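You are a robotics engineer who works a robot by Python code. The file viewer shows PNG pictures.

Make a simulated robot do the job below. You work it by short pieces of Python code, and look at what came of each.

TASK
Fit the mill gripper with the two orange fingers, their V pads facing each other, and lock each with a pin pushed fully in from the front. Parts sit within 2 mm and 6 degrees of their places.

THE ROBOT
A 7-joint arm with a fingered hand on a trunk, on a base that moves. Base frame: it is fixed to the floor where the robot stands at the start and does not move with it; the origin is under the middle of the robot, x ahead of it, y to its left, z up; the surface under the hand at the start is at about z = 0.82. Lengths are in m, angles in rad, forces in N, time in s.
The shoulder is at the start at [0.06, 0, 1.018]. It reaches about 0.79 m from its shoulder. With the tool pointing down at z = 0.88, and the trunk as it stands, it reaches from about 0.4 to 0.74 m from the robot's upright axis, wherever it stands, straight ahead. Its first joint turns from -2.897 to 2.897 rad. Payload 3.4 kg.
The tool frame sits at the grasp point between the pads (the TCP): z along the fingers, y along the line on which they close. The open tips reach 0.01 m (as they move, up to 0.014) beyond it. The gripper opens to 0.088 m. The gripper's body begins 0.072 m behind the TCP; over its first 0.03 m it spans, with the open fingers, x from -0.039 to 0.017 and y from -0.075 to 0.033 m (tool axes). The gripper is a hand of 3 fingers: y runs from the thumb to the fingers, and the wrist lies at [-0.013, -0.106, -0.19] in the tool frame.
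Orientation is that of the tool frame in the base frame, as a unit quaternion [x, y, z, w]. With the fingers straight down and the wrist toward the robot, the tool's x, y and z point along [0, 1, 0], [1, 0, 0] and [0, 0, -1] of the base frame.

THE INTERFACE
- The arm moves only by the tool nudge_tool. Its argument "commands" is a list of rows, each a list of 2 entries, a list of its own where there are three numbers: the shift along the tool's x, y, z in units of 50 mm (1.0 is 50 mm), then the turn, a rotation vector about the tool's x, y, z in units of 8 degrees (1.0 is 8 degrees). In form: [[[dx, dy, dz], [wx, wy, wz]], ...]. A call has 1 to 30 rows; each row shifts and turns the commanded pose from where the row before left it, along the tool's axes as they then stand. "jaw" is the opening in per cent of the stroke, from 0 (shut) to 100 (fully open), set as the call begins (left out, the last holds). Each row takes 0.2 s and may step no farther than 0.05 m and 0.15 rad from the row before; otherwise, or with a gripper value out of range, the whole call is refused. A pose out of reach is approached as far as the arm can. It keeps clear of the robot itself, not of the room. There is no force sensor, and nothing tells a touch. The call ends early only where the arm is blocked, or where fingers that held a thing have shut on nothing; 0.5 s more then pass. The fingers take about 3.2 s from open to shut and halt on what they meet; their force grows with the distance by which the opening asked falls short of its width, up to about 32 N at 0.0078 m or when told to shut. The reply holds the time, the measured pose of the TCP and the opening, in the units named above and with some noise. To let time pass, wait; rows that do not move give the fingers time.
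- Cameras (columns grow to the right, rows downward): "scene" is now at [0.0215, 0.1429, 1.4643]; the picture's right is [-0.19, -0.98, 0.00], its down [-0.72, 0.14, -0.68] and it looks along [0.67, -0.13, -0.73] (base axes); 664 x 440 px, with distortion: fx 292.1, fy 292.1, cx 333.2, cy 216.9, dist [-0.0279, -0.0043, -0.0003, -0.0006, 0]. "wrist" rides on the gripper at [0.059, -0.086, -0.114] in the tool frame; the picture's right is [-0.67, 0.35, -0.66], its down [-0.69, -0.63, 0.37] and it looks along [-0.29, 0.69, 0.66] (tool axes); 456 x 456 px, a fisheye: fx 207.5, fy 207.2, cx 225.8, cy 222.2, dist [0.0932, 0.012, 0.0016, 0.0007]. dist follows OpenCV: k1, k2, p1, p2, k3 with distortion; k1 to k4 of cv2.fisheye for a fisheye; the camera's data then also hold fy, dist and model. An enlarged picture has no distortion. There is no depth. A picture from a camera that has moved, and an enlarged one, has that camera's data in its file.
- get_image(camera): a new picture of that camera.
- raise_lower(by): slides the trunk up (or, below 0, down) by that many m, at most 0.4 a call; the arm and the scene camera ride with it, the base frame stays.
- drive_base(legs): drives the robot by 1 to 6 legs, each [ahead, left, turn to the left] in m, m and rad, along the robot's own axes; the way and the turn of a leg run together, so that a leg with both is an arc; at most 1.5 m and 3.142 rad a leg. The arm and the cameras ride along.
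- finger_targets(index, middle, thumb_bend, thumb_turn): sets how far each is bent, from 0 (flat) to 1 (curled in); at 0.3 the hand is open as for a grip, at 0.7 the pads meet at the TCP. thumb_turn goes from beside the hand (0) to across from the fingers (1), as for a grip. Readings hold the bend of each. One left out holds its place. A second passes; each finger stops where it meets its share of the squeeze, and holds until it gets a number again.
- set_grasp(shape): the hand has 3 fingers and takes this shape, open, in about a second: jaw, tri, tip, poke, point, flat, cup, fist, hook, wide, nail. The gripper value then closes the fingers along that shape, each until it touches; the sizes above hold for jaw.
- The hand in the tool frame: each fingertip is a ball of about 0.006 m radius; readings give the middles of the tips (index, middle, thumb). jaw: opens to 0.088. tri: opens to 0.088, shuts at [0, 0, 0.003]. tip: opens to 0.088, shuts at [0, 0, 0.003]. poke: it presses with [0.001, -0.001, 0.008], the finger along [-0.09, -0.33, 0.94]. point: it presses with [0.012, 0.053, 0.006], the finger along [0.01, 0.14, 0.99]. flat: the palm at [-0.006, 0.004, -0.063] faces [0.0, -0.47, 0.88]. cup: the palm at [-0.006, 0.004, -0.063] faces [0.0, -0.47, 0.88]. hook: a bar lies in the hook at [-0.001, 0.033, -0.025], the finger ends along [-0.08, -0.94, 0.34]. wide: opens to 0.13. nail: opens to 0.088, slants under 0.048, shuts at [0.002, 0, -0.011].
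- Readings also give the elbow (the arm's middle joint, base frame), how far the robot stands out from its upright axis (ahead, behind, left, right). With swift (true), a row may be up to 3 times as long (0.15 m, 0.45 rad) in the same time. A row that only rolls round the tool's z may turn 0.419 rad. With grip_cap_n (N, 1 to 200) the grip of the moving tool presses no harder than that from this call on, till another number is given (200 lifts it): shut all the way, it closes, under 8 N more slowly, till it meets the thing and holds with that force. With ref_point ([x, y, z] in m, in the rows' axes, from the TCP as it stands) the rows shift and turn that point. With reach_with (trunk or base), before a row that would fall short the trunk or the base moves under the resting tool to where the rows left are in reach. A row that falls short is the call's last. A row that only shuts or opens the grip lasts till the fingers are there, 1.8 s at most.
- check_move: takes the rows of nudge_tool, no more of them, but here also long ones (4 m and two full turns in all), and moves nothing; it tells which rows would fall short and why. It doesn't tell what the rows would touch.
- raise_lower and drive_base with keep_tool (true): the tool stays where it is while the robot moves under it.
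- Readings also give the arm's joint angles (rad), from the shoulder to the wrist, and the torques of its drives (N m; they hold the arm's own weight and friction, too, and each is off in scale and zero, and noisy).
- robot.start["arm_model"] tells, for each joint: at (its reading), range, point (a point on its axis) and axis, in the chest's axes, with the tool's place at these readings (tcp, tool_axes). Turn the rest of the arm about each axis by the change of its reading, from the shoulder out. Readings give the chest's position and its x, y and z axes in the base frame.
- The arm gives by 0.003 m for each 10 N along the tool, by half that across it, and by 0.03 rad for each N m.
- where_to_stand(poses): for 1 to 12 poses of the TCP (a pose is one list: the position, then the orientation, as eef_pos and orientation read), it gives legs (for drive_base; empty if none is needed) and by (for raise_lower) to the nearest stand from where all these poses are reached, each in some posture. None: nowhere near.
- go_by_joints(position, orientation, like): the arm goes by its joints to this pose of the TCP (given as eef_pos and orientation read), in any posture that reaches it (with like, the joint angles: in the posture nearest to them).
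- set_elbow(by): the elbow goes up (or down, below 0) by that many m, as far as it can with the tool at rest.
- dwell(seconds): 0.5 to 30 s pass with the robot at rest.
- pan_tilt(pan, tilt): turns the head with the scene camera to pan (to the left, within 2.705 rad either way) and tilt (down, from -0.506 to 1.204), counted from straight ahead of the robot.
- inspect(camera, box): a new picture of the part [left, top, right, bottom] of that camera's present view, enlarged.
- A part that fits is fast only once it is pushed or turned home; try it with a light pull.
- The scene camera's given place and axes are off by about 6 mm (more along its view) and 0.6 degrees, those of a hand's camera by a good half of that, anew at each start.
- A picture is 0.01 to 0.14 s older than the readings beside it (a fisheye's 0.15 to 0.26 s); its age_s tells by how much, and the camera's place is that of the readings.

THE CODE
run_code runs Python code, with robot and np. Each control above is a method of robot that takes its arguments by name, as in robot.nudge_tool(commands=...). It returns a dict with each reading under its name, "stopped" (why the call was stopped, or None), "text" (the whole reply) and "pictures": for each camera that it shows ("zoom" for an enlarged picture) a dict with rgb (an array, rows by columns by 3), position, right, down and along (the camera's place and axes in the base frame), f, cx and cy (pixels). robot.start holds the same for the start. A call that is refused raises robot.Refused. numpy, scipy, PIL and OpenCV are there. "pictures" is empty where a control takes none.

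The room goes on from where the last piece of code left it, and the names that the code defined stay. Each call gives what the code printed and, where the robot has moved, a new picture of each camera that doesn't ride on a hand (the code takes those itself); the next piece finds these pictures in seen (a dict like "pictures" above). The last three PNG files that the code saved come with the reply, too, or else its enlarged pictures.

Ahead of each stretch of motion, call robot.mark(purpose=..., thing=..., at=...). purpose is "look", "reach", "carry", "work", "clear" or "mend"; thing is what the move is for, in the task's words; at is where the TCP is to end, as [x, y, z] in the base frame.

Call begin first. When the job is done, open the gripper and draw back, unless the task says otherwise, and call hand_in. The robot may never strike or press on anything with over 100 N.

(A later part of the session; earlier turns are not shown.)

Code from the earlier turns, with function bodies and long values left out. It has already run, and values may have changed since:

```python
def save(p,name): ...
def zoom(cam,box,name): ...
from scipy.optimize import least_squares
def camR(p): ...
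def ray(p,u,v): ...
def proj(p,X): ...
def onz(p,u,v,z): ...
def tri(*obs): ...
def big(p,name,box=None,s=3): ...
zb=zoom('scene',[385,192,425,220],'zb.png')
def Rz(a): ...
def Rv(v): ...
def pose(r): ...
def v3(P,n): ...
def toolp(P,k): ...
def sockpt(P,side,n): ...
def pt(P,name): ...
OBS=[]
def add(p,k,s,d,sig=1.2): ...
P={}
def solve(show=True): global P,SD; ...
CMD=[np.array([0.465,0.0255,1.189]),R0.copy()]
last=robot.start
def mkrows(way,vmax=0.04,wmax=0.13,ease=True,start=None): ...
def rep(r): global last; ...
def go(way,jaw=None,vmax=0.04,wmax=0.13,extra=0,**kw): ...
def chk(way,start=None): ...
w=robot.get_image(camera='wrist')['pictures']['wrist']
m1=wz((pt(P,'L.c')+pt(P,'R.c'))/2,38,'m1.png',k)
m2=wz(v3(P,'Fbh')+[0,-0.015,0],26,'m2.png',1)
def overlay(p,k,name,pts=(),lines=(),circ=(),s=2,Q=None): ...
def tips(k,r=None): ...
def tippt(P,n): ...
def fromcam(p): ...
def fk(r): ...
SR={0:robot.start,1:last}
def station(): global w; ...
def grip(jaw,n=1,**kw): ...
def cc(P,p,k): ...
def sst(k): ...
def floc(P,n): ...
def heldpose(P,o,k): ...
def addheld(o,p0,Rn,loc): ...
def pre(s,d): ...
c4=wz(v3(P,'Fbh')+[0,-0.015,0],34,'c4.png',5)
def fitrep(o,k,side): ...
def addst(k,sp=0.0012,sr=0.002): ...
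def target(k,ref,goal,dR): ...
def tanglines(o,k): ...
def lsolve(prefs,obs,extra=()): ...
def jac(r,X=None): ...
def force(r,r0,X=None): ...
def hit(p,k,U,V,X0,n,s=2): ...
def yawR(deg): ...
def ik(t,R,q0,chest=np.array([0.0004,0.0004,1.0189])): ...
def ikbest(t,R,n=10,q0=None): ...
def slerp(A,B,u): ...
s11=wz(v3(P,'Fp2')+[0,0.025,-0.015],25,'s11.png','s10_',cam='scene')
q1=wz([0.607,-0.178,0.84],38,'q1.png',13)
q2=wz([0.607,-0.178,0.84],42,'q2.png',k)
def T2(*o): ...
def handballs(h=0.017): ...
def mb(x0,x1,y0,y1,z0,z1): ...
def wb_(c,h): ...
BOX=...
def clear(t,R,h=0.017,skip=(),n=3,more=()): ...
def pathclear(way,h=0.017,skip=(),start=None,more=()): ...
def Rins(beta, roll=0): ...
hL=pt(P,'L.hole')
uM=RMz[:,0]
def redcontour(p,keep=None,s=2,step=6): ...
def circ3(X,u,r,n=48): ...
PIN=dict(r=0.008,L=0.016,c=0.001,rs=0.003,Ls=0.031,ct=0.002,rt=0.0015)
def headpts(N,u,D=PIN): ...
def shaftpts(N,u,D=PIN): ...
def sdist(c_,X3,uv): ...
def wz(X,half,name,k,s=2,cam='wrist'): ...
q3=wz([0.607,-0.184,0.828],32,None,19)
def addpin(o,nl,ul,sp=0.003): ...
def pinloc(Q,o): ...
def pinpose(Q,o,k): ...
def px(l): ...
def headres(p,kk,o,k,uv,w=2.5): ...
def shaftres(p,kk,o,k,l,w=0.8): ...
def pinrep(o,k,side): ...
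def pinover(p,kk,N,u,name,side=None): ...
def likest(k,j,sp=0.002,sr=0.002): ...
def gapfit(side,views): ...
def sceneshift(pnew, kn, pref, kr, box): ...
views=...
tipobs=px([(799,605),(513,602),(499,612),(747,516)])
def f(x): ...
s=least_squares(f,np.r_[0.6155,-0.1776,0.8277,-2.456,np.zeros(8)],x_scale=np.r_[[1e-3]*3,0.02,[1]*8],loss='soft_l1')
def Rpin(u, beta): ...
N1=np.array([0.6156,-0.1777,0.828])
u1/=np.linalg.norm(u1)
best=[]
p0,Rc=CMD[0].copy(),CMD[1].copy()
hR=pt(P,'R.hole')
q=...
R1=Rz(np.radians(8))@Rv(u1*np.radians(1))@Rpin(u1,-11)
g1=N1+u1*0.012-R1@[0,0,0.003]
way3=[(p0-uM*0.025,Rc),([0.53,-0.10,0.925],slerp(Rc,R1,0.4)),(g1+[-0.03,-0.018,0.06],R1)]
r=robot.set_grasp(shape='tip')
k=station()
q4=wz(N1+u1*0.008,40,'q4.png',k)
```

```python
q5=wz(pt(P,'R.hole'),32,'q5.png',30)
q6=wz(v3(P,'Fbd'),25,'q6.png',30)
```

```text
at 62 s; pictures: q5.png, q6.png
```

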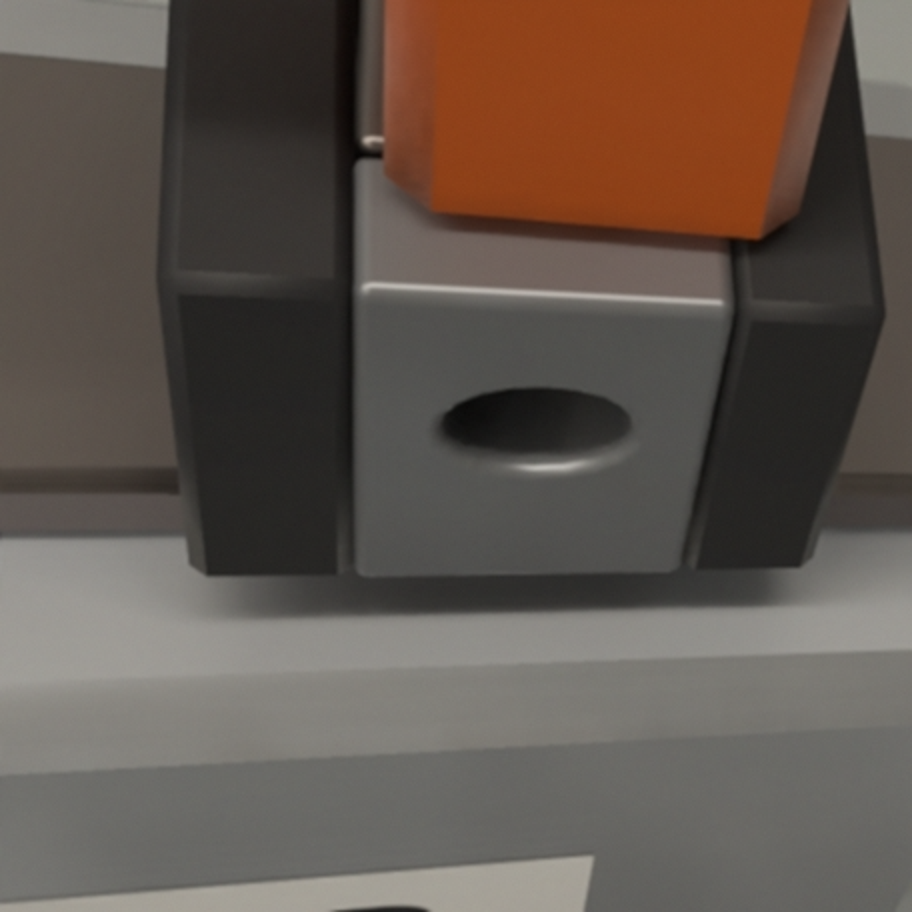

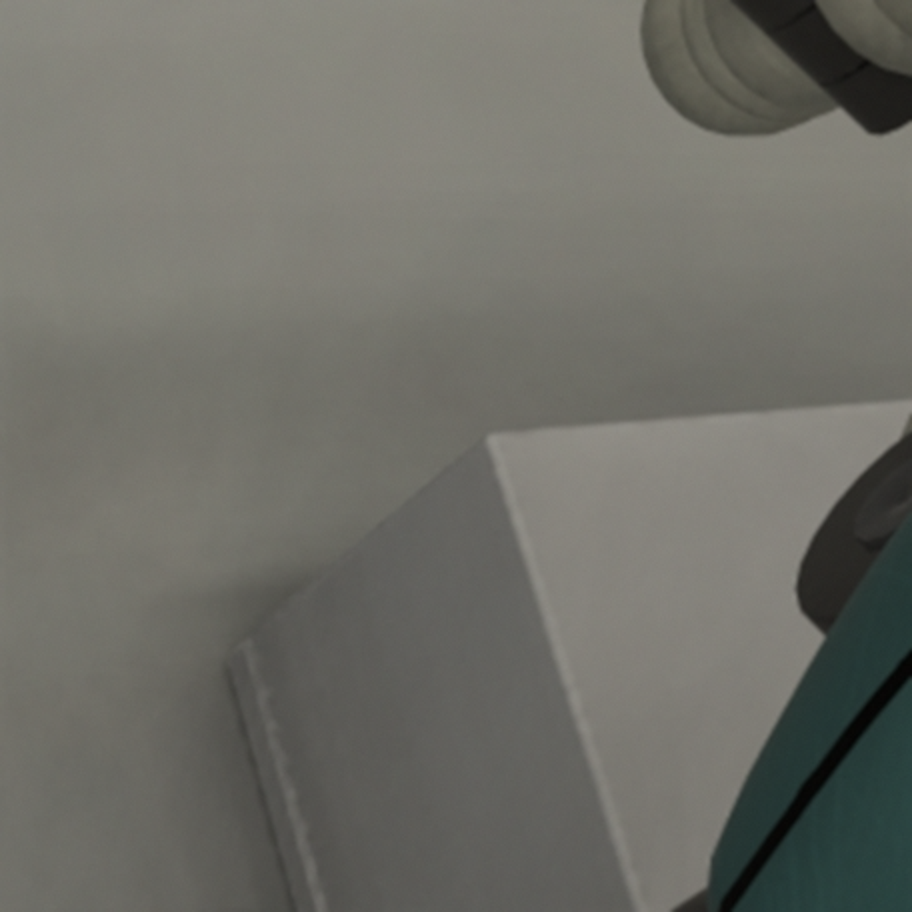

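```python
n0=len(OBS)
add(q5,30,2,pre('R.',{'hole':(537,428),'ftl':(355,287),'ftr':(732,304),'fbl':(353,577),'fbr':(684,572),'fil':(354,155)}),sig=2)
add(q6,30,2,{'F.bd':(489,434)})
add(q4,30,2,{'F.sFR':(57,825)}); add(q1,13,2,{'F.sFR':(134,505)}); add(q2,18,2,{'F.sFR':(117,533)}); add(zb,'s',2,{'F.sFR':(353,765)}); add(m1,1,2,{'F.sFR':(55,715)})
lsolve(['k30','FsFR'],OBS[n0:])
print('table',T2((q6,30,(226,665)),(q2,18,(722,655)),(s11,'s10_',(130,620)),(m2,1,(141,163))))
views=[(cc(P,zb,'s'),redcontour(zb,lambda x,y:y>366 and x>395)),(cc(P,q1,13),redcontour(q1,lambda x,y:x>415 or y>345)),(cc(P,q2,18),redcontour(q2,lambda x,y:x>402 or y>372)),(cc(P,q4,30),redcontour(q4,lambda x,y:x>358 or y>385 or y<228))]
tipobs=px([(799,605),(513,602),(499,612),(691,579)])
def f(x):
    u=np.array([np.cos(x[3]),np.sin(x[3]),0]); X=headpts(x[:3],u); out=[]
    for i,(c_,uv) in enumerate(views):
        d=x[4+2*i:6+2*i]; out+=[sdist(c_,X,uv+d)/3,proj(c_,x[:3]+u*PIN['Ls'])[0]-tipobs[i]-d,d/1.5]
    return np.concatenate(out)
s=least_squares(f,np.r_[0.6155,-0.1776,0.8277,-2.456,np.zeros(8)],x_scale=np.r_[[1e-3]*3,0.02,[1]*8],loss='soft_l1'); print(s.x,np.std(s.fun))
print(T2((zb,'s',(799,605)),(m2,1,(75,151)),(c4,5,(38,106)),(q1,13,(513,602)),(q2,18,(499,612)),(q4,30,(691,579))))
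print(toolp(P,30)[0]-CMD[0])
pinover(q4,30,N1,u1,'o1.png')
```

```text
rms 0.71 []
k30p0=-0.0006(0.2) k30r0=-0.0024(1.9) k30p1=0.0012(0.1) k30r1=-0.0007(2.3) k30p2=-0.0016(0.3) k30r2=-0.0020(1.9) FsFR0=0.5781(0.2) FsFR1=-0.1431(0.2) FsFR2=0.8299(0.4)
table (array([ 0.6026, -0.2343,  0.8201]), [0.0002, 0.0003, 0.0004, 0.0002])
[ 0.6156 -0.177   0.828  -2.4188 -1.1822  1.0891 -0.3364  0.1047  1.1895 -0.4246  0.9877  0.1396] 0.6873983711544376
(array([ 0.5918, -0.197 ,  0.8288]), [0.0007, 0.0002, 0.0004, 0.0002, 0.0006, 0.0003])
[ 0.001   0.0011 -0.0017]
at 62 s; pictures: o1.png
```

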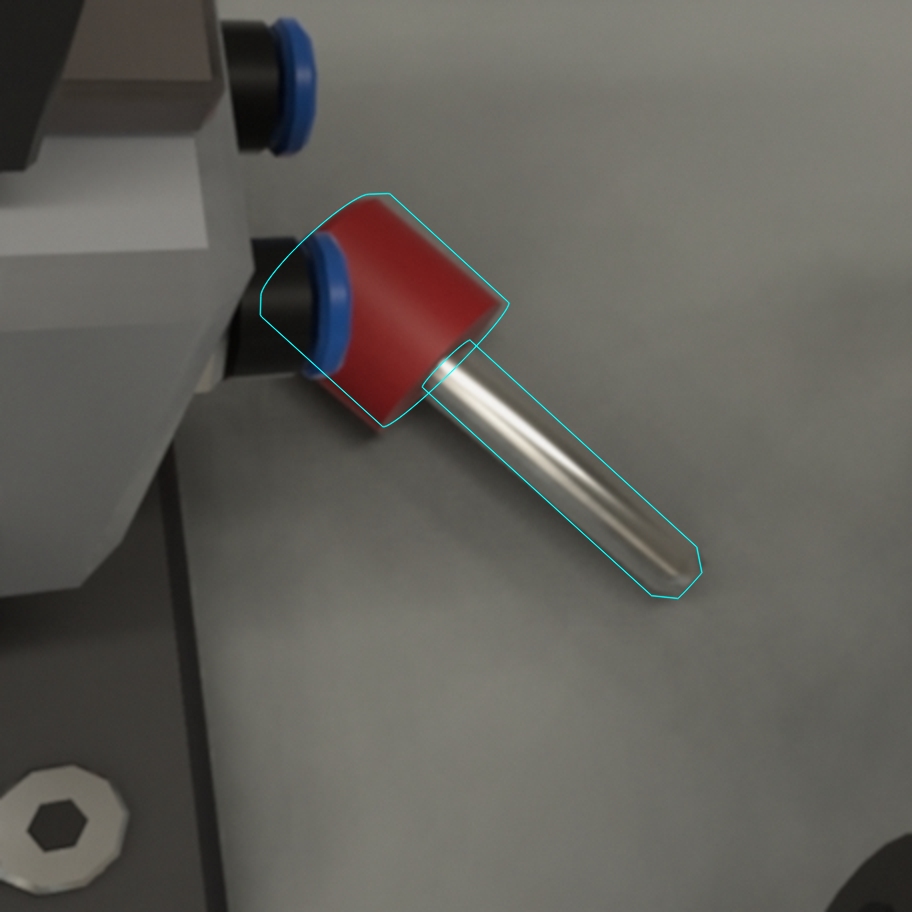

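```python
N1=np.array([0.6153,-0.1770,0.8282]); u1=np.array([np.cos(-2.432),np.sin(-2.432),0])
handballs3=handballs
def handballs(h=0.017):
    B=[(n,p-([0.004,0,0] if n.startswith('idx') and p[2]>-0.03 else np.zeros(3)),r_) for n,p,r_ in handballs3(h) if not n.startswith('mid')]
    for p in ((-0.016,0.029,-0.063),(-0.014,0.027,-0.045),(-0.012,0.022,-0.028),(-0.01,0.008,-0.026),(-0.0084,-0.003,-0.04)): B.append(('mid',np.array(p),0.0095))
    return B
R1=Rz(np.radians(4))@Rpin(u1,-16); g1=N1+u1*0.0105-R1@[0,0,0.0032]
t,R=toolp(P,30); off=np.array([0.001,0.0011,-0.001])
mid=g1+[-0.014,-0.009,0.04]
pathclear([(mid,R1)],0.04,skip=('table',)); pathclear([(g1,R1)],0.02,skip=('table',),start=(mid,R1)); print(clear(g1,R1,0.015,n=5))
Rc1=R1@R.T@CMD[1]
rows1,e=mkrows([(mid-off,Rc1)],0.0032,ease=False); rows2,e2_=mkrows([(g1-off+[0,0,0.0015],Rc1)],0.012,start=e); print(len(rows1),len(rows2))
r=robot.nudge_tool(commands=rows1+rows2,jaw=21); CMD[0],CMD[1]=e2_; rep(r); print(r['fingertips'],force(last,SR[30]))
k=station(); likest(k,30); big(w,'w.png',s=2)
q7=wz(N1+u1*0.008,48,'q7.png',k)
```

```text
[(19.9, 'block', 'idxtip'), (23.3, 'body', 'thtip'), (25.2, 'fit', 'thtip')]
   [(7.3, 'plate', 'nail'), (10.3, 'fit', 'th'), (10.7, 'block', 'mid')]
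[(np.float64(1.5), 'table', 'nail'), (np.float64(10.0), 'fit', 'th'), (np.float64(10.6), 'plate', 'thtip'), (np.float64(10.7), 'block', 'mid'), (np.float64(13.9), 'fR', 'cam')]
9 5
t 65.0 stop None pos [ 0.6053 -0.1865  0.8326] err mm [-0.4 -0.9 -1.2] rot mrad [-0.7  1.7  4. ] w 0.018 tq [0.28, -11.65, -0.62, -4.73, 0.17, -0.45, -0.09]
[[-0.0006, 0.0151, 0.0033], [-0.0072, -0.0034, -0.0388], [0.0003, -0.0153, 0.0026]] [-0.2258 -0.3919 -0.3203]
station 31 | cam [ 1.5 -1.3  0.4] [-2.  3.  5.] | eef [-0.4 -0.9 -1.2] [-1.  2.  4.] | fk [ 0.3 -2.4 -1.7] [-1.  3.  3.]
at 65 s; pictures: scene, w.png, q7.png
```

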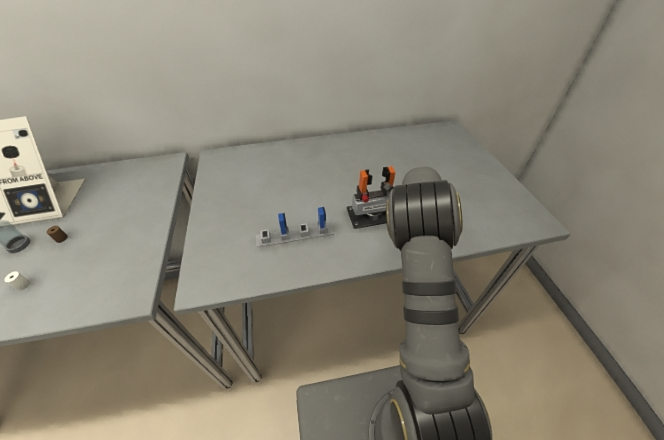

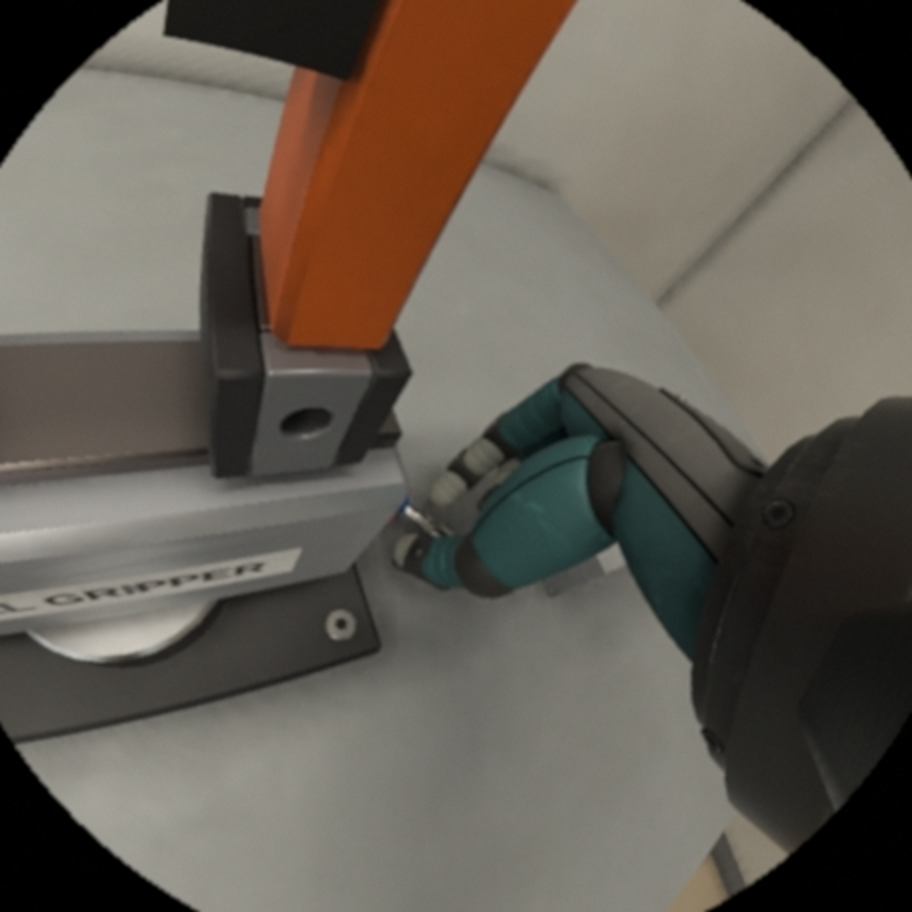

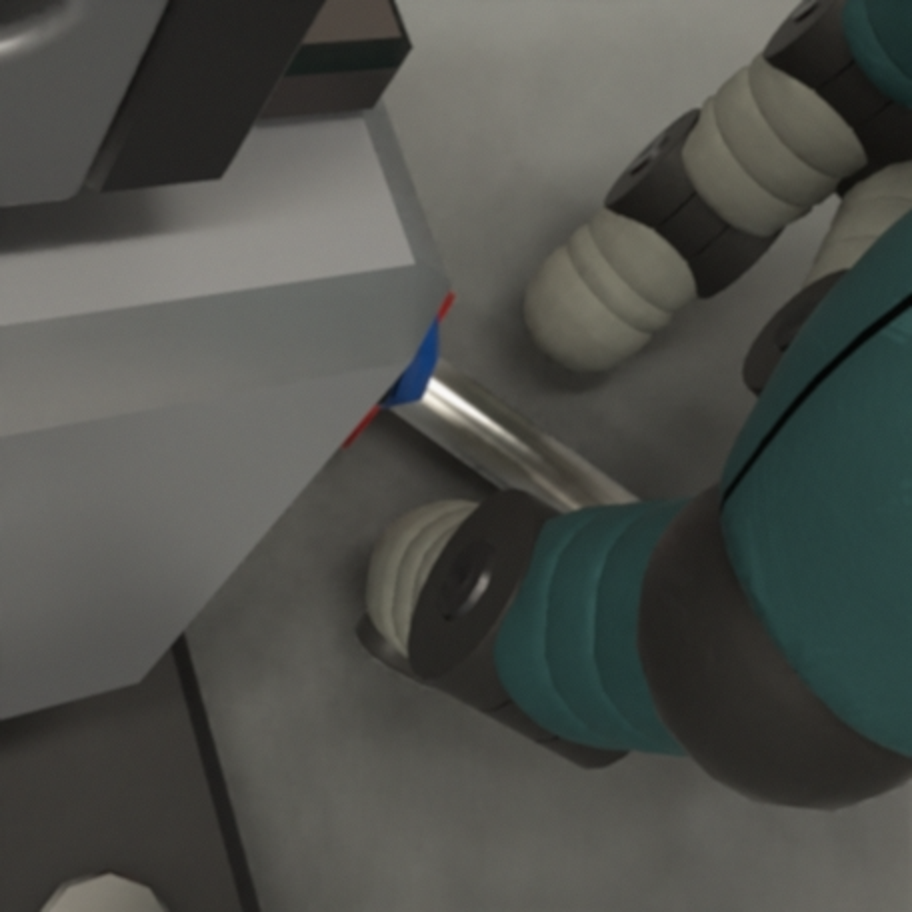

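```python
def addw(wp_,k,d,sig=1.5):
    p={a:b for a,b in wp_.items() if a not in('dist','model','fy','rgb')}; p.update(f=1000.,cx=0.,cy=0.)
    dd={}
    for n,(U,V) in d.items():
        o,r_=ray(wp_,(U+.5)/2-.5,(V+.5)/2-.5); dd[n]=tuple(proj(p,o+r_)[0])
    add(p,k,1,dd,sig)
n0=len(OBS)
addw(w,31,{'R.hole':(306,424),'R.ftl':(265,374),'R.ftr':(372,373),'R.fbl':(249,474),'R.fbr':(333,466),'F.sFR':(341,624)},2)
lsolve(['k31'],OBS[n0:],[lambda Q: sdist(cc(Q,q7,31),shaftpts(N1,u1),px([(445,360),(640,499),(390,410),(495,486)]))/2])
t,R=toolp(P,31); print(t,g1,g1-t)
pinover(q7,31,N1,u1,'o1.png')
```

```text
rms 1.18 [(31, 'R.fbr', array([-3.8, -0.1]))]
k31p0=-0.0011(0.2) k31r0=0.0008(1.4) k31p1=0.0010(0.2) k31r1=0.0015(1.8) k31p2=0.0003(0.3) k31r2=-0.0029(2.0)
[ 0.6061 -0.1858  0.8345] [ 0.6067 -0.1845  0.8313] [ 0.0006  0.0014 -0.0032]
at 65 s; pictures: o1.png
```

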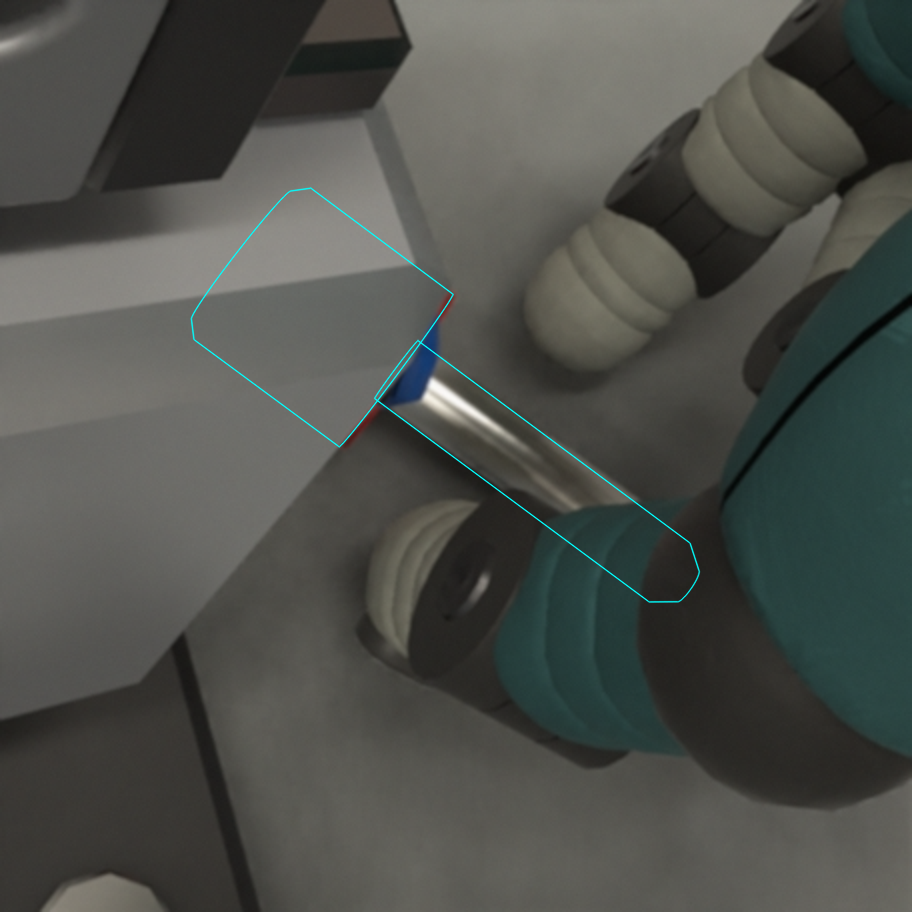

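```python
r=go([(CMD[0]+g1-t+[0,0,-0.0002],CMD[1])])
r=grip(0,grip_cap_n=7); print(force(last,SR[31]))
k=station(); likest(k,31); big(w,'w.png',s=2)
q8=wz(N1+u1*0.008,48,'q8.png',k)
```

```text
t 65.5 stop None pos [ 0.6054 -0.1864  0.8313] err mm [-0.9 -2.2  0.9] rot mrad [ 0.  -0.1  3.9] w 0.018 tq [-0.28, -11.44, -0.66, -3.78, 0.02, -0.18, -0.03]
t 67.1 stop None pos [ 0.6054 -0.1856  0.829 ] err mm [-0.9 -1.4 -1.4] rot mrad [0.3 4.3 4.3] w 0.006 tq [-0.03, -11.82, -0.8, -4.43, 0.06, -0.32, -0.06]
[[0.0013, 0.0077, 0.003], [-0.0072, -0.0032, -0.0446], [0.0003, -0.0066, 0.0028]] [0.69, 0.97, 0.68, 1.0]
[ 1.4702 -0.4875 -0.9476]
station 32 | cam [ 2.2 -0.6 -0.8] [-0.  3.  5.] | eef [-0.9 -1.4 -1.4] [0. 4. 4.] | fk [ 0.  -2.3 -1.7] [-1.  4.  4.]
at 67 s; pictures: scene, w.png, q8.png
```

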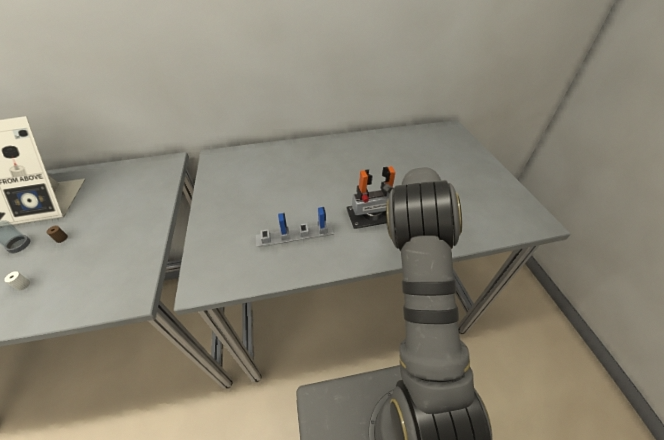

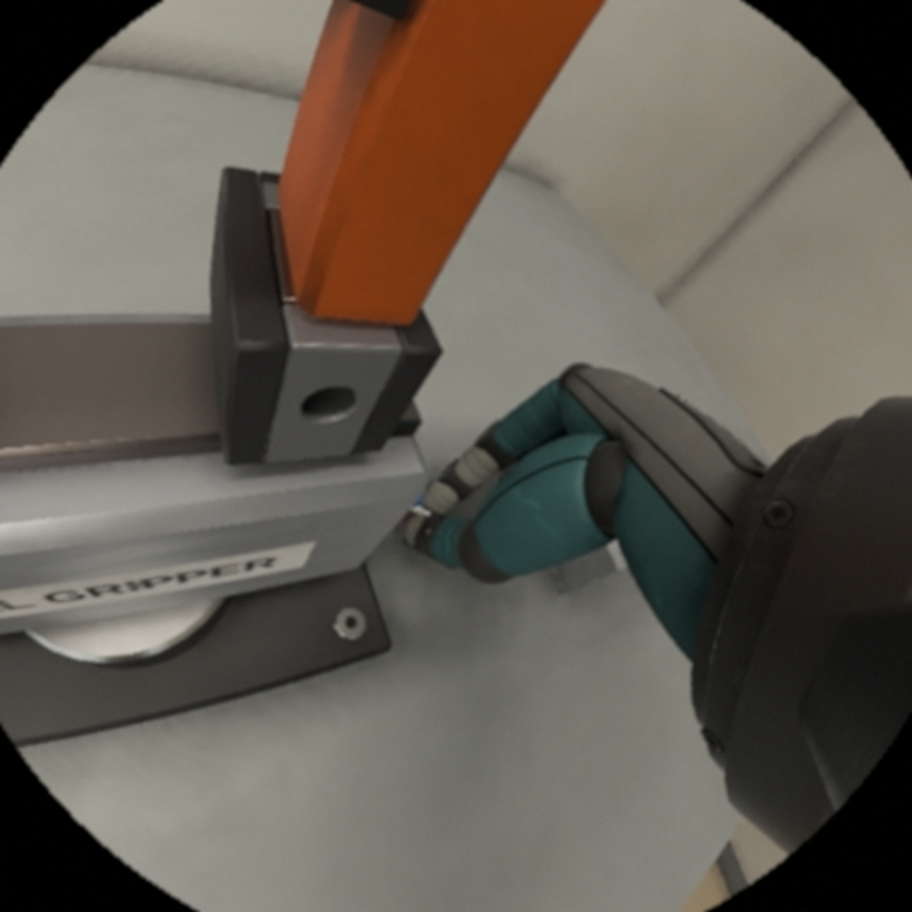

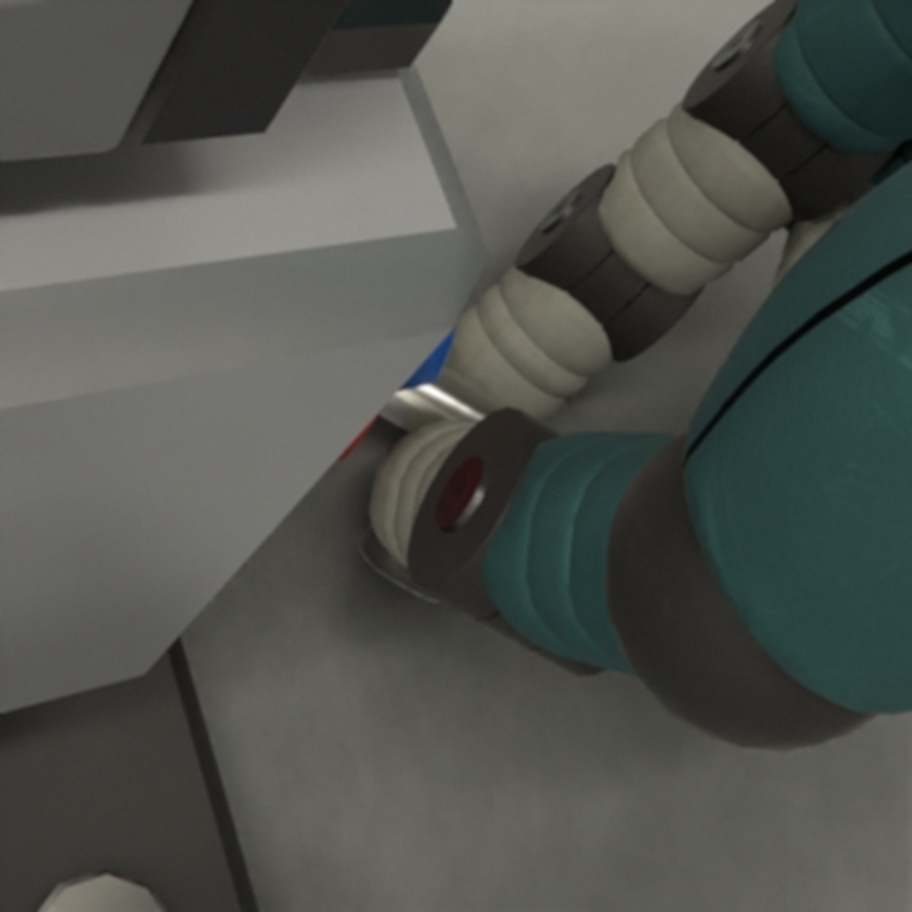

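```python
p0,Rc=CMD[0].copy(),CMD[1].copy(); zPick=p0[2]
dth=np.radians(-45)-(-2.432)
Rl=Rz(dth)@Rc; pl=np.array([0.495,-0.19,zPick])
way4=[(p0+[-0.003,-0.002,0.007],Rc),([0.56,-0.192,zPick+0.009],Rz(dth*0.2)@Rc),(pl+[0,0,0.007],Rl)]
ul=Rc.T@u1; pb=[('pin',np.array([0,0,0.003])+ul*s_,r_) for s_,r_ in ((-0.018,0.011),(0.018,0.003))]
pathclear(way4,0.008,skip=('table',),more=pb)
u2=np.array([np.cos(-np.pi/4),np.sin(-np.pi/4),0])
chk(way4+[(pl,Rl),(pl-u2*0.018,Rpin(u2,40)),(hR-uM*0.06,Rpin(uM,40)),(hR-uM*0.01,Rpin(uM,40))])
print(clear(pl-u2*0.018,Rpin(u2,40),0.018), clear(hR-uM*0.0095,Rpin(uM,40),0.0125,n=4))
robot.mark(purpose='carry',thing='loose pin into the open, to grip it by its head',at=pl.tolist())
r=go(way4,vmax=0.012,wmax=0.13); print(r['fingertips'],r['joint angles'])
k=station(); addst(k,0.0015,0.002); big(w,'w.png',s=2)
q9=wz(toolp(P,k)[0],48,'q9.png',k)
s29=wz(toolp(P,k)[0],25,'s29.png',sst(k),cam='scene')
```

```text
[(6.6, 'plate', 'pin'), (10.0, 'block', 'mid'), (10.1, 'fit', 'thmeta')]
   [(8.5, 'block', 'mid'), (9.3, 'plate', 'pin'), (12.7, 'fit', 'th')]
   [(8.5, 'block', 'mid'), (10.1, 'plate', 'pin'), (26.6, 'body', 'pin')]
every row is in reach
fingertips at the last pose, as now bent (base frame): [[0.585, -0.115, 0.914], [0.56, -0.125, 0.956], [0.585, -0.129, 0.916]]
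[(np.float64(1.5), 'table', 'idxtip'), (np.float64(62.5), 'plate', 'idx'), (np.float64(84.5), 'body', 'idx')] [(np.float64(1.2), 'sR', 'thtip'), (np.float64(8.3), 'body', 'idxtip'), (np.float64(9.2), 'fR', 'thtip'), (np.float64(29.6), 'fL', 'mid')]
t 70.8 stop None pos [ 0.4947 -0.1913  0.8367] err mm [-0.3 -1.3 -0.7] rot mrad [ 1.7 -5.2 -0.9] w 0.0055 tq [0.29, -13.84, 2.92, -4.28, 0.51, 0.18, -0.07]
[[0.0013, 0.0077, 0.003], [-0.0072, -0.0032, -0.0446], [0.001, -0.0079, 0.0029]] [0.815, 0.974, 0.29, 1.138, 0.45, 1.274, -1.567]
station 33 | cam [-0.6  0.8  0.7] [ 2. -2. -1.] | eef [-0.3 -1.3 -0.7] [ 2. -5. -1.] | fk [ 1.  -2.4 -1.3] [-1. -3. -1.]
at 71 s; pictures: scene, w.png, q9.png, s29.png
```

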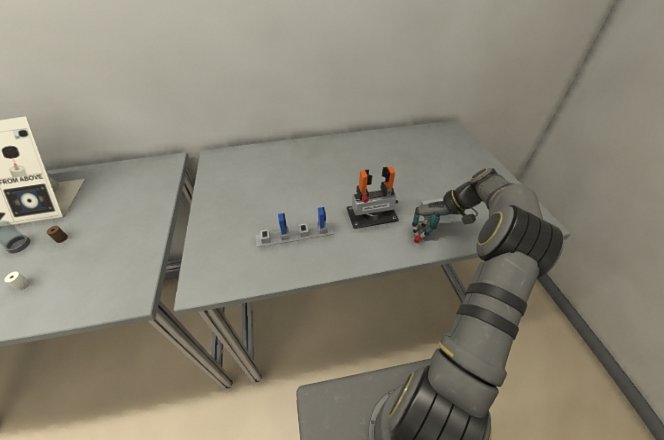

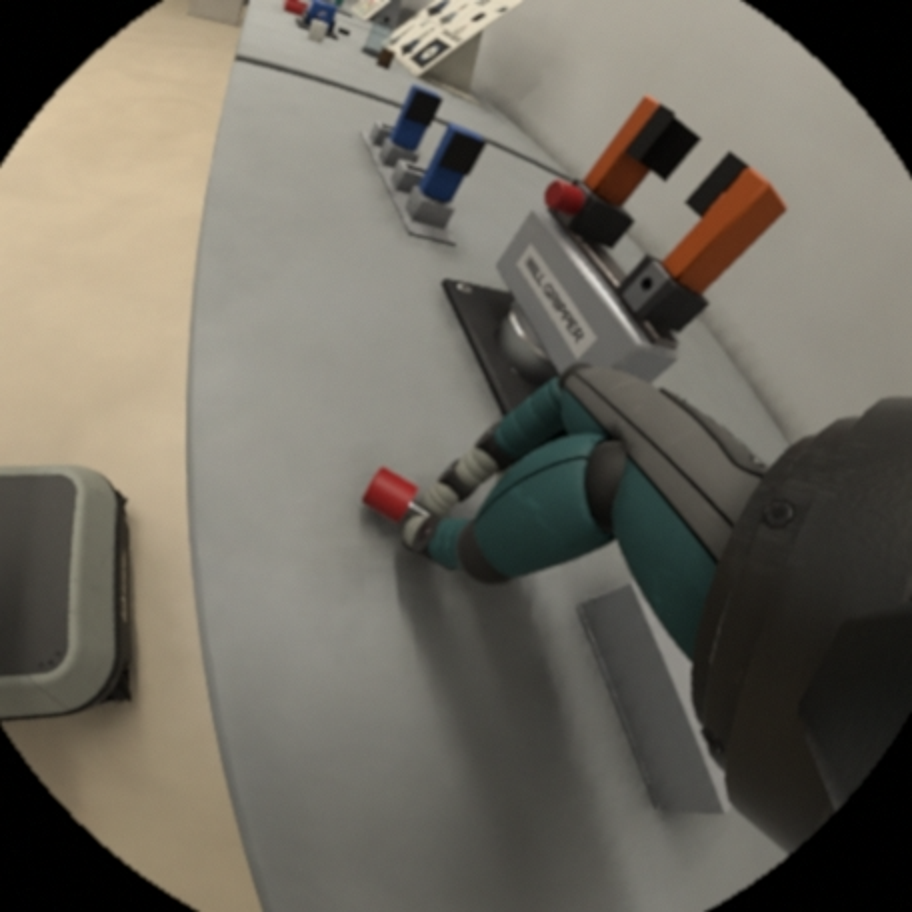

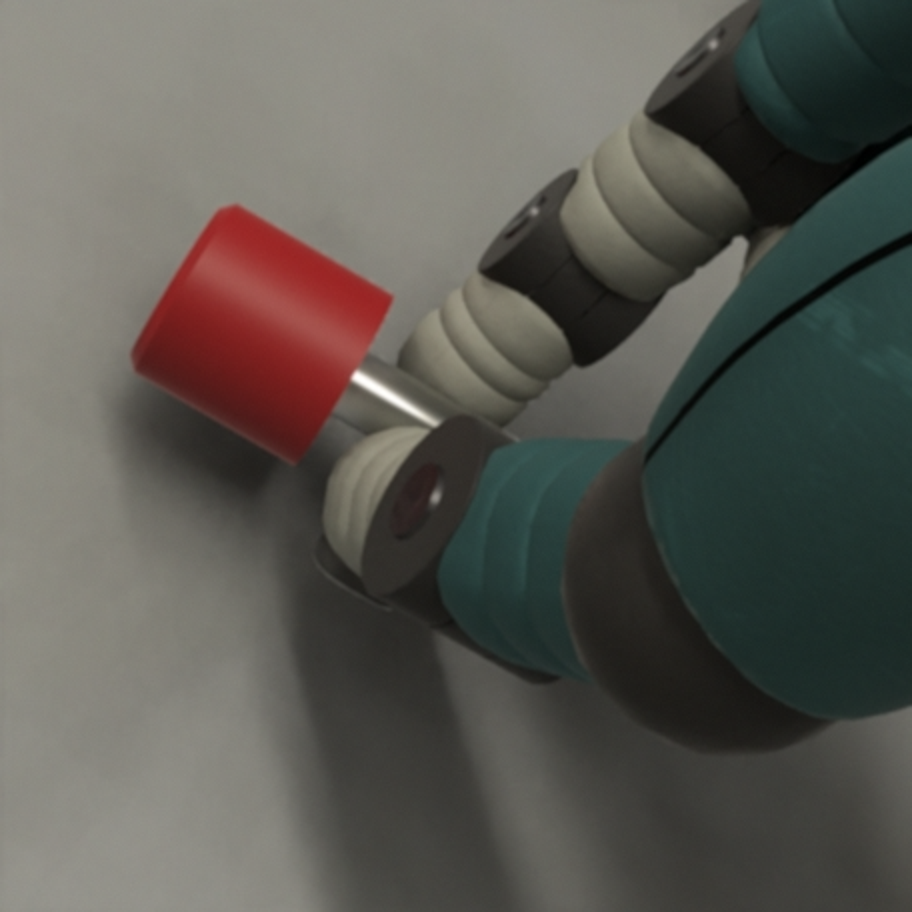

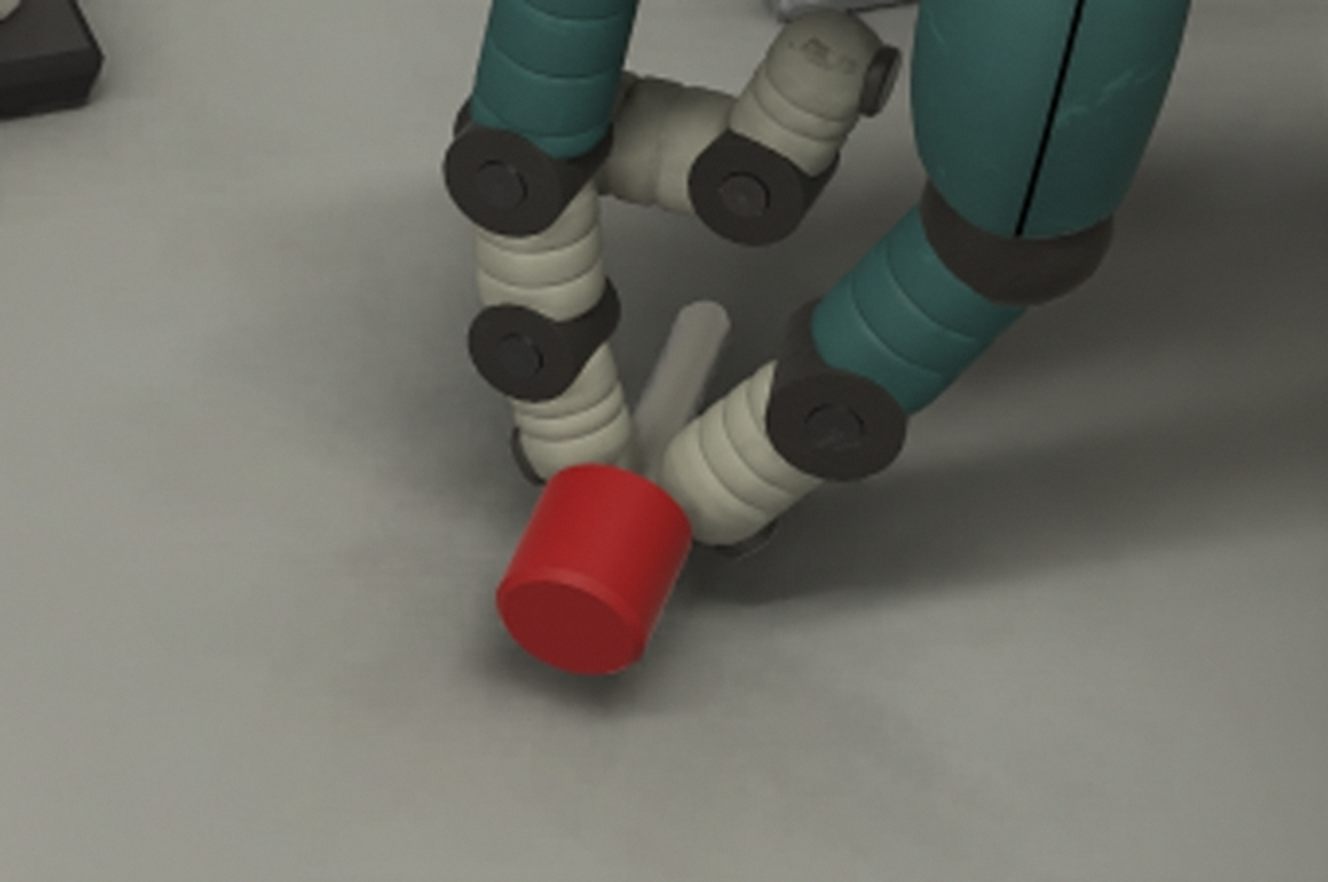

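```python
n0=len(OBS)
addw(w,33,{'R.hole':(647,283),'F.sFL':(463,288),'F.be':(723,812),'F.bc':(629,584)},3)
addpin('pc',np.array([0,0,0.003])-ul*0.0105,ul,0.002)
ex=[headres(q9,33,'pc',33,redcontour(q9)),shaftres(q9,33,'pc',33,[(368,352),(400,369),(460,405),(515,436),(333,413),(362,432)]),
    headres(s29,'s33_','pc',33,redcontour(s29)),shaftres(s29,'s33_','pc',33,[(680,314),(655,368),(636,410),(727,333),(700,398),(708,300)])]
lsolve(['k33','s33_','pcn','pcu'],OBS[n0:],ex)
N,u=pinpose(P,'pc',33); print(N,u,np.degrees(np.arctan2(u[1],u[0])),pinloc(P,'pc'),ul,toolp(P,33)[0]-CMD[0])
```

```text
rms 0.48 [(33, 'F.sFL', array([3.4, 0.5]))]
k33p0=0.0023(0.4) k33r0=-0.0006(1.6) k33p1=-0.0024(0.4) k33r1=-0.0001(2.0) k33p2=-0.0010(0.4) k33r2=-0.0042(2.6) s33_r0=-0.0017(0.9) s33_r1=-0.0003(0.6) s33_r2=-0.0010(1.0) pcn0=0.0093(0.2) pcu0=0.0165(137.3) pcn1=0.0002(0.3) pcu1=0.0929(5.5) pcn2=0.0056(0.5) pcu2=-0.0419(47.9)
[ 0.4889 -0.1844  0.8342] [ 0.7659 -0.6414  0.0456] -39.94498957739049 (array([0.0093, 0.0002, 0.0056]), array([-0.9472,  0.0255, -0.3196])) [-0.9588 -0.0676 -0.276 ] [ 0.0016 -0.0015 -0.0003]
at 71 s; pictures: none, as the robot has not moved
```

```python
r=go([(CMD[0]+[0,0,-0.0057],CMD[1])],vmax=0.003)
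r=grip(34)
k=station(); likest(k,33,0.001); big(w,'w.png',s=2)
q10=wz(toolp(P,k)[0],48,'q10.png',k)
s30=wz(toolp(P,k)[0],25,'s30.png',sst(k),cam='scene')
```

```text
t 71.8 stop None pos [ 0.4961 -0.1894  0.8311] err mm [ 1.1  0.6 -0.6] rot mrad [ 1.7 -5.2 -0.9] w 0.0055 tq [0.03, -13.05, 2.58, -4.49, 0.41, 0.19, -0.06]
t 73.3 stop None pos [ 0.496  -0.1894  0.8311] err mm [ 1.   0.6 -0.6] rot mrad [ 1.4 -5.1 -2.8] w 0.0295 tq [-0.06, -13.34, 2.72, -4.39, 0.38, 0.25, -0.05]
[[0.0003, 0.0206, 0.0026], [-0.0072, -0.0028, -0.0411], [0.0001, -0.0211, 0.0019]] [0.56, 0.94, 0.56, 1.0]
station 34 | cam [-0.3  1.1  0.5] [-0. -2.  1.] | eef [ 1.   0.6 -0.6] [ 1. -5. -3.] | fk [ 1.8 -1.7 -1.1] [-0. -3. -2.]
at 73 s; pictures: scene, w.png, q10.png, s30.png
```

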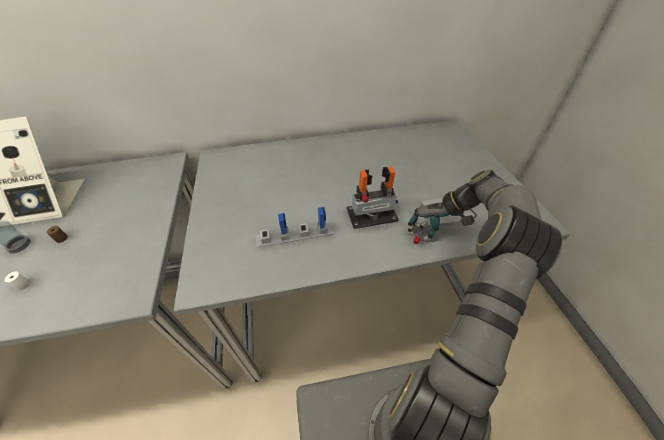

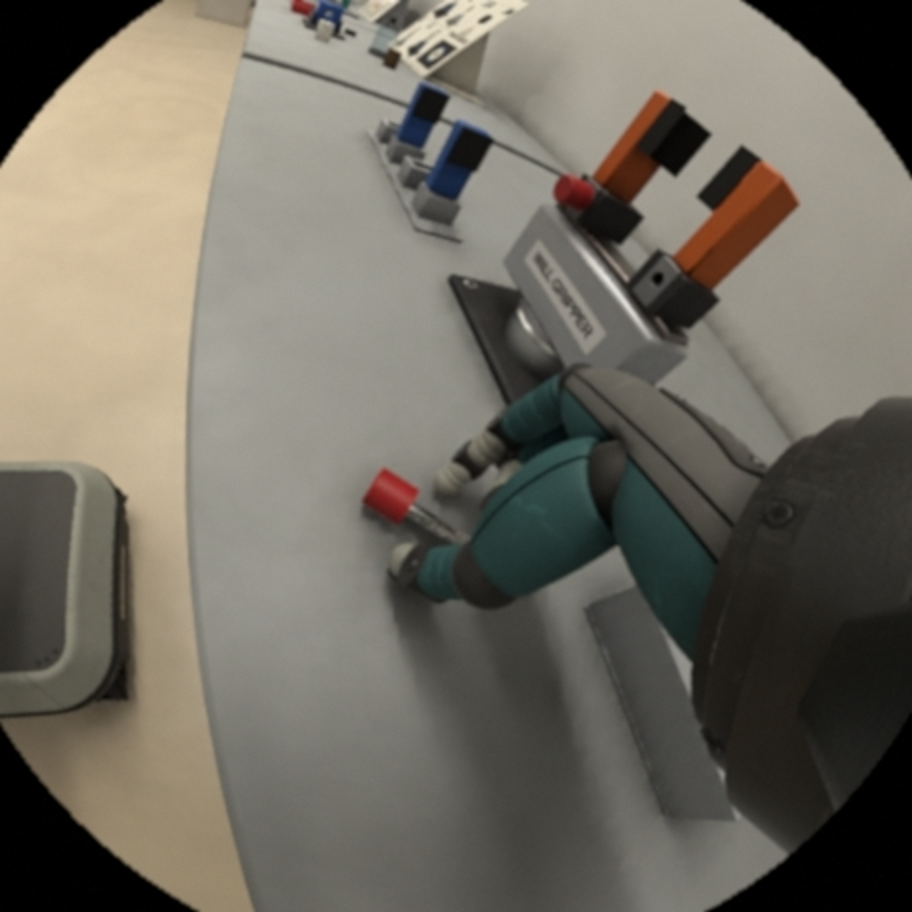

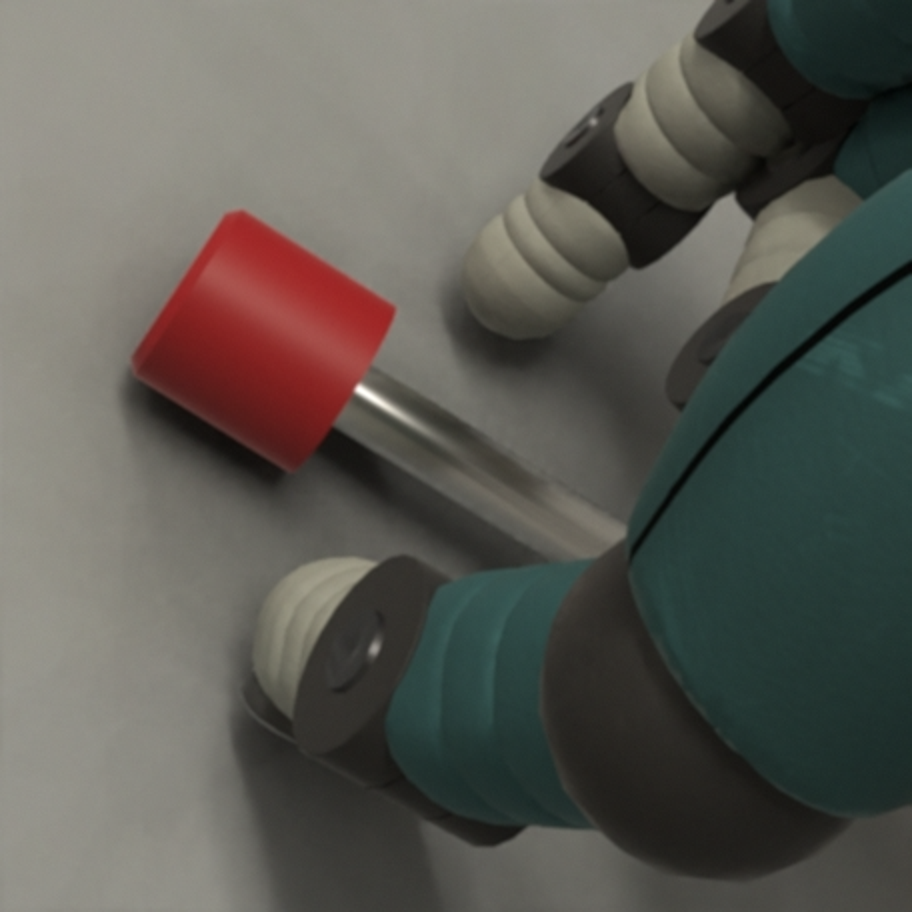

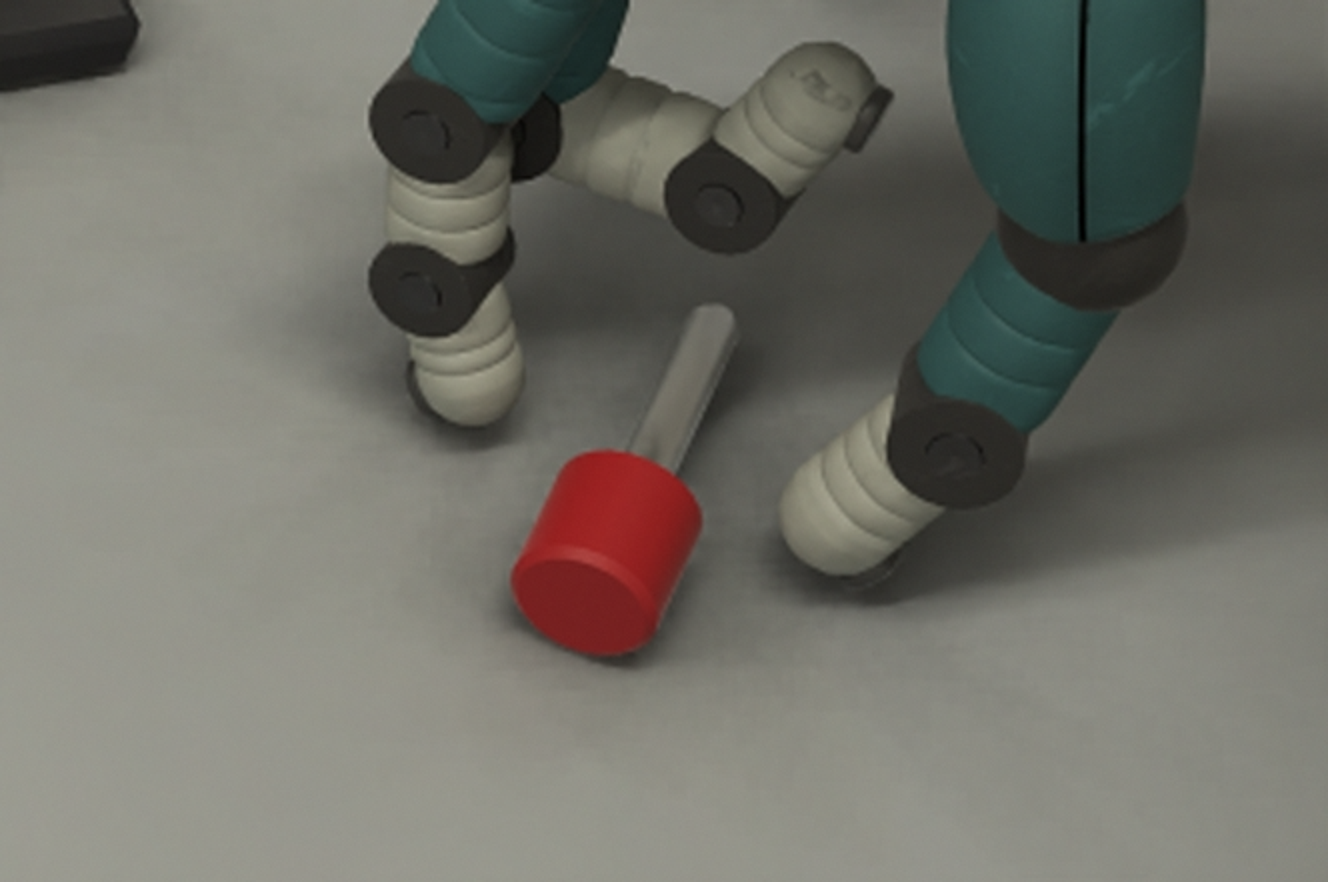

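```python
n0=len(OBS)
addw(w,34,{'R.hole':(657,278),'F.sFL':(470,283),'F.be':(734,820),'F.bc':(636,586)},3)
addpin('pd',*pinloc(P,'pc'),0.002)
ex=[headres(q10,34,'pd',34,redcontour(q10)),shaftres(q10,34,'pd',34,[(376,366),(480,431),(625,521),(334,428),(440,492),(548,557)]),
    headres(s30,'s34_','pd',34,redcontour(s30)),shaftres(s30,'s34_','pd',34,[(690,318),(660,383),(630,448),(737,337),(708,402),(679,468),(716,303)]),
    lambda Q:[pinpose(Q,'pd',34)[1][2]/0.005,(pinpose(Q,'pd',34)[0][2]-0.828)/0.0003]]
lsolve(['k34','s34_','pdn','pdu'],OBS[n0:],ex)
N3,u3=pinpose(P,'pd',34); print(N3,u3,np.degrees(np.arctan2(u3[1],u3[0])),toolp(P,34)[0]-CMD[0])
u3[2]=0; u3/=np.linalg.norm(u3)
t,R=toolp(P,31); L=[]
for b in (20,35,50,65):
    ub=np.array([-np.cos(np.radians(b)),0,np.sin(np.radians(b))]); L.append([t+R@([0,0,0.003]+ub*s_) for s_ in (0.01,0.041)])
    Rb=Rpin(u3,b); gb=N3-u3*0.01-Rb@[0,0,0.0028]; q,e=ik(hR-uM*0.045,Rpin(uM,b),ik(gb,Rb,np.array(last['joint angles']))[0])
    print(b,[(float(a),b_,c_) for a,b_,c_ in clear(gb,Rb,0.02,n=1)],'cam z',(gb+Rb@[0.061,-0.092,-0.12]),np.round(q,2),e)
overlay(q7,31,'o1.png',lines=L)
```

```text
rms 0.52 [(34, 'F.bc', array([ 3. , -2.1]))]
k34p0=0.0034(0.4) k34r0=-0.0021(1.6) k34p1=-0.0007(0.3) k34r1=-0.0008(1.9) k34p2=-0.0007(0.3) k34r2=-0.0048(1.7) s34_r0=-0.0005(0.7) s34_r1=-0.0007(0.5) s34_r2=0.0002(0.8) pdn0=0.0088(0.1) pdu0=-0.0125(143.9) pdn1=-0.0003(0.2) pdu1=-0.0088(4.3) pdn2=0.0059(0.3) pdu2=0.0439(41.5)
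[ 0.4904 -0.1832  0.8283] [ 0.7614 -0.6483  0.003 ] -40.41306694377119 [ 0.0031  0.0004 -0.0002]
20 [(1.3, 'table', 'nail')] cam z [ 0.3475 -0.1823  0.9228] [ 0.91  0.82  0.69  1.28  0.26  1.19 -2.21] 6.716062391776134e-05
35 [(1.5, 'table', 'idxtip')] cam z [ 0.3314 -0.1687  0.8939] [ 1.3   0.97  1.18  1.54 -0.03  0.89 -2.25] 5.301815111720663e-05
50 [(1.4, 'table', 'idxtip')] cam z [ 0.3216 -0.1603  0.8605] [ 1.52  1.2   1.39  1.73 -0.24  0.68 -2.35] 6.615369687284997e-05
65 [(1.3, 'table', 'idxtip')] cam z [ 0.3187 -0.1579  0.8249] [ 1.08  0.64  0.54  1.86 -1.87 -0.94 -0.48] 0.00011900970915162428
at 73 s; pictures: o1.png
```

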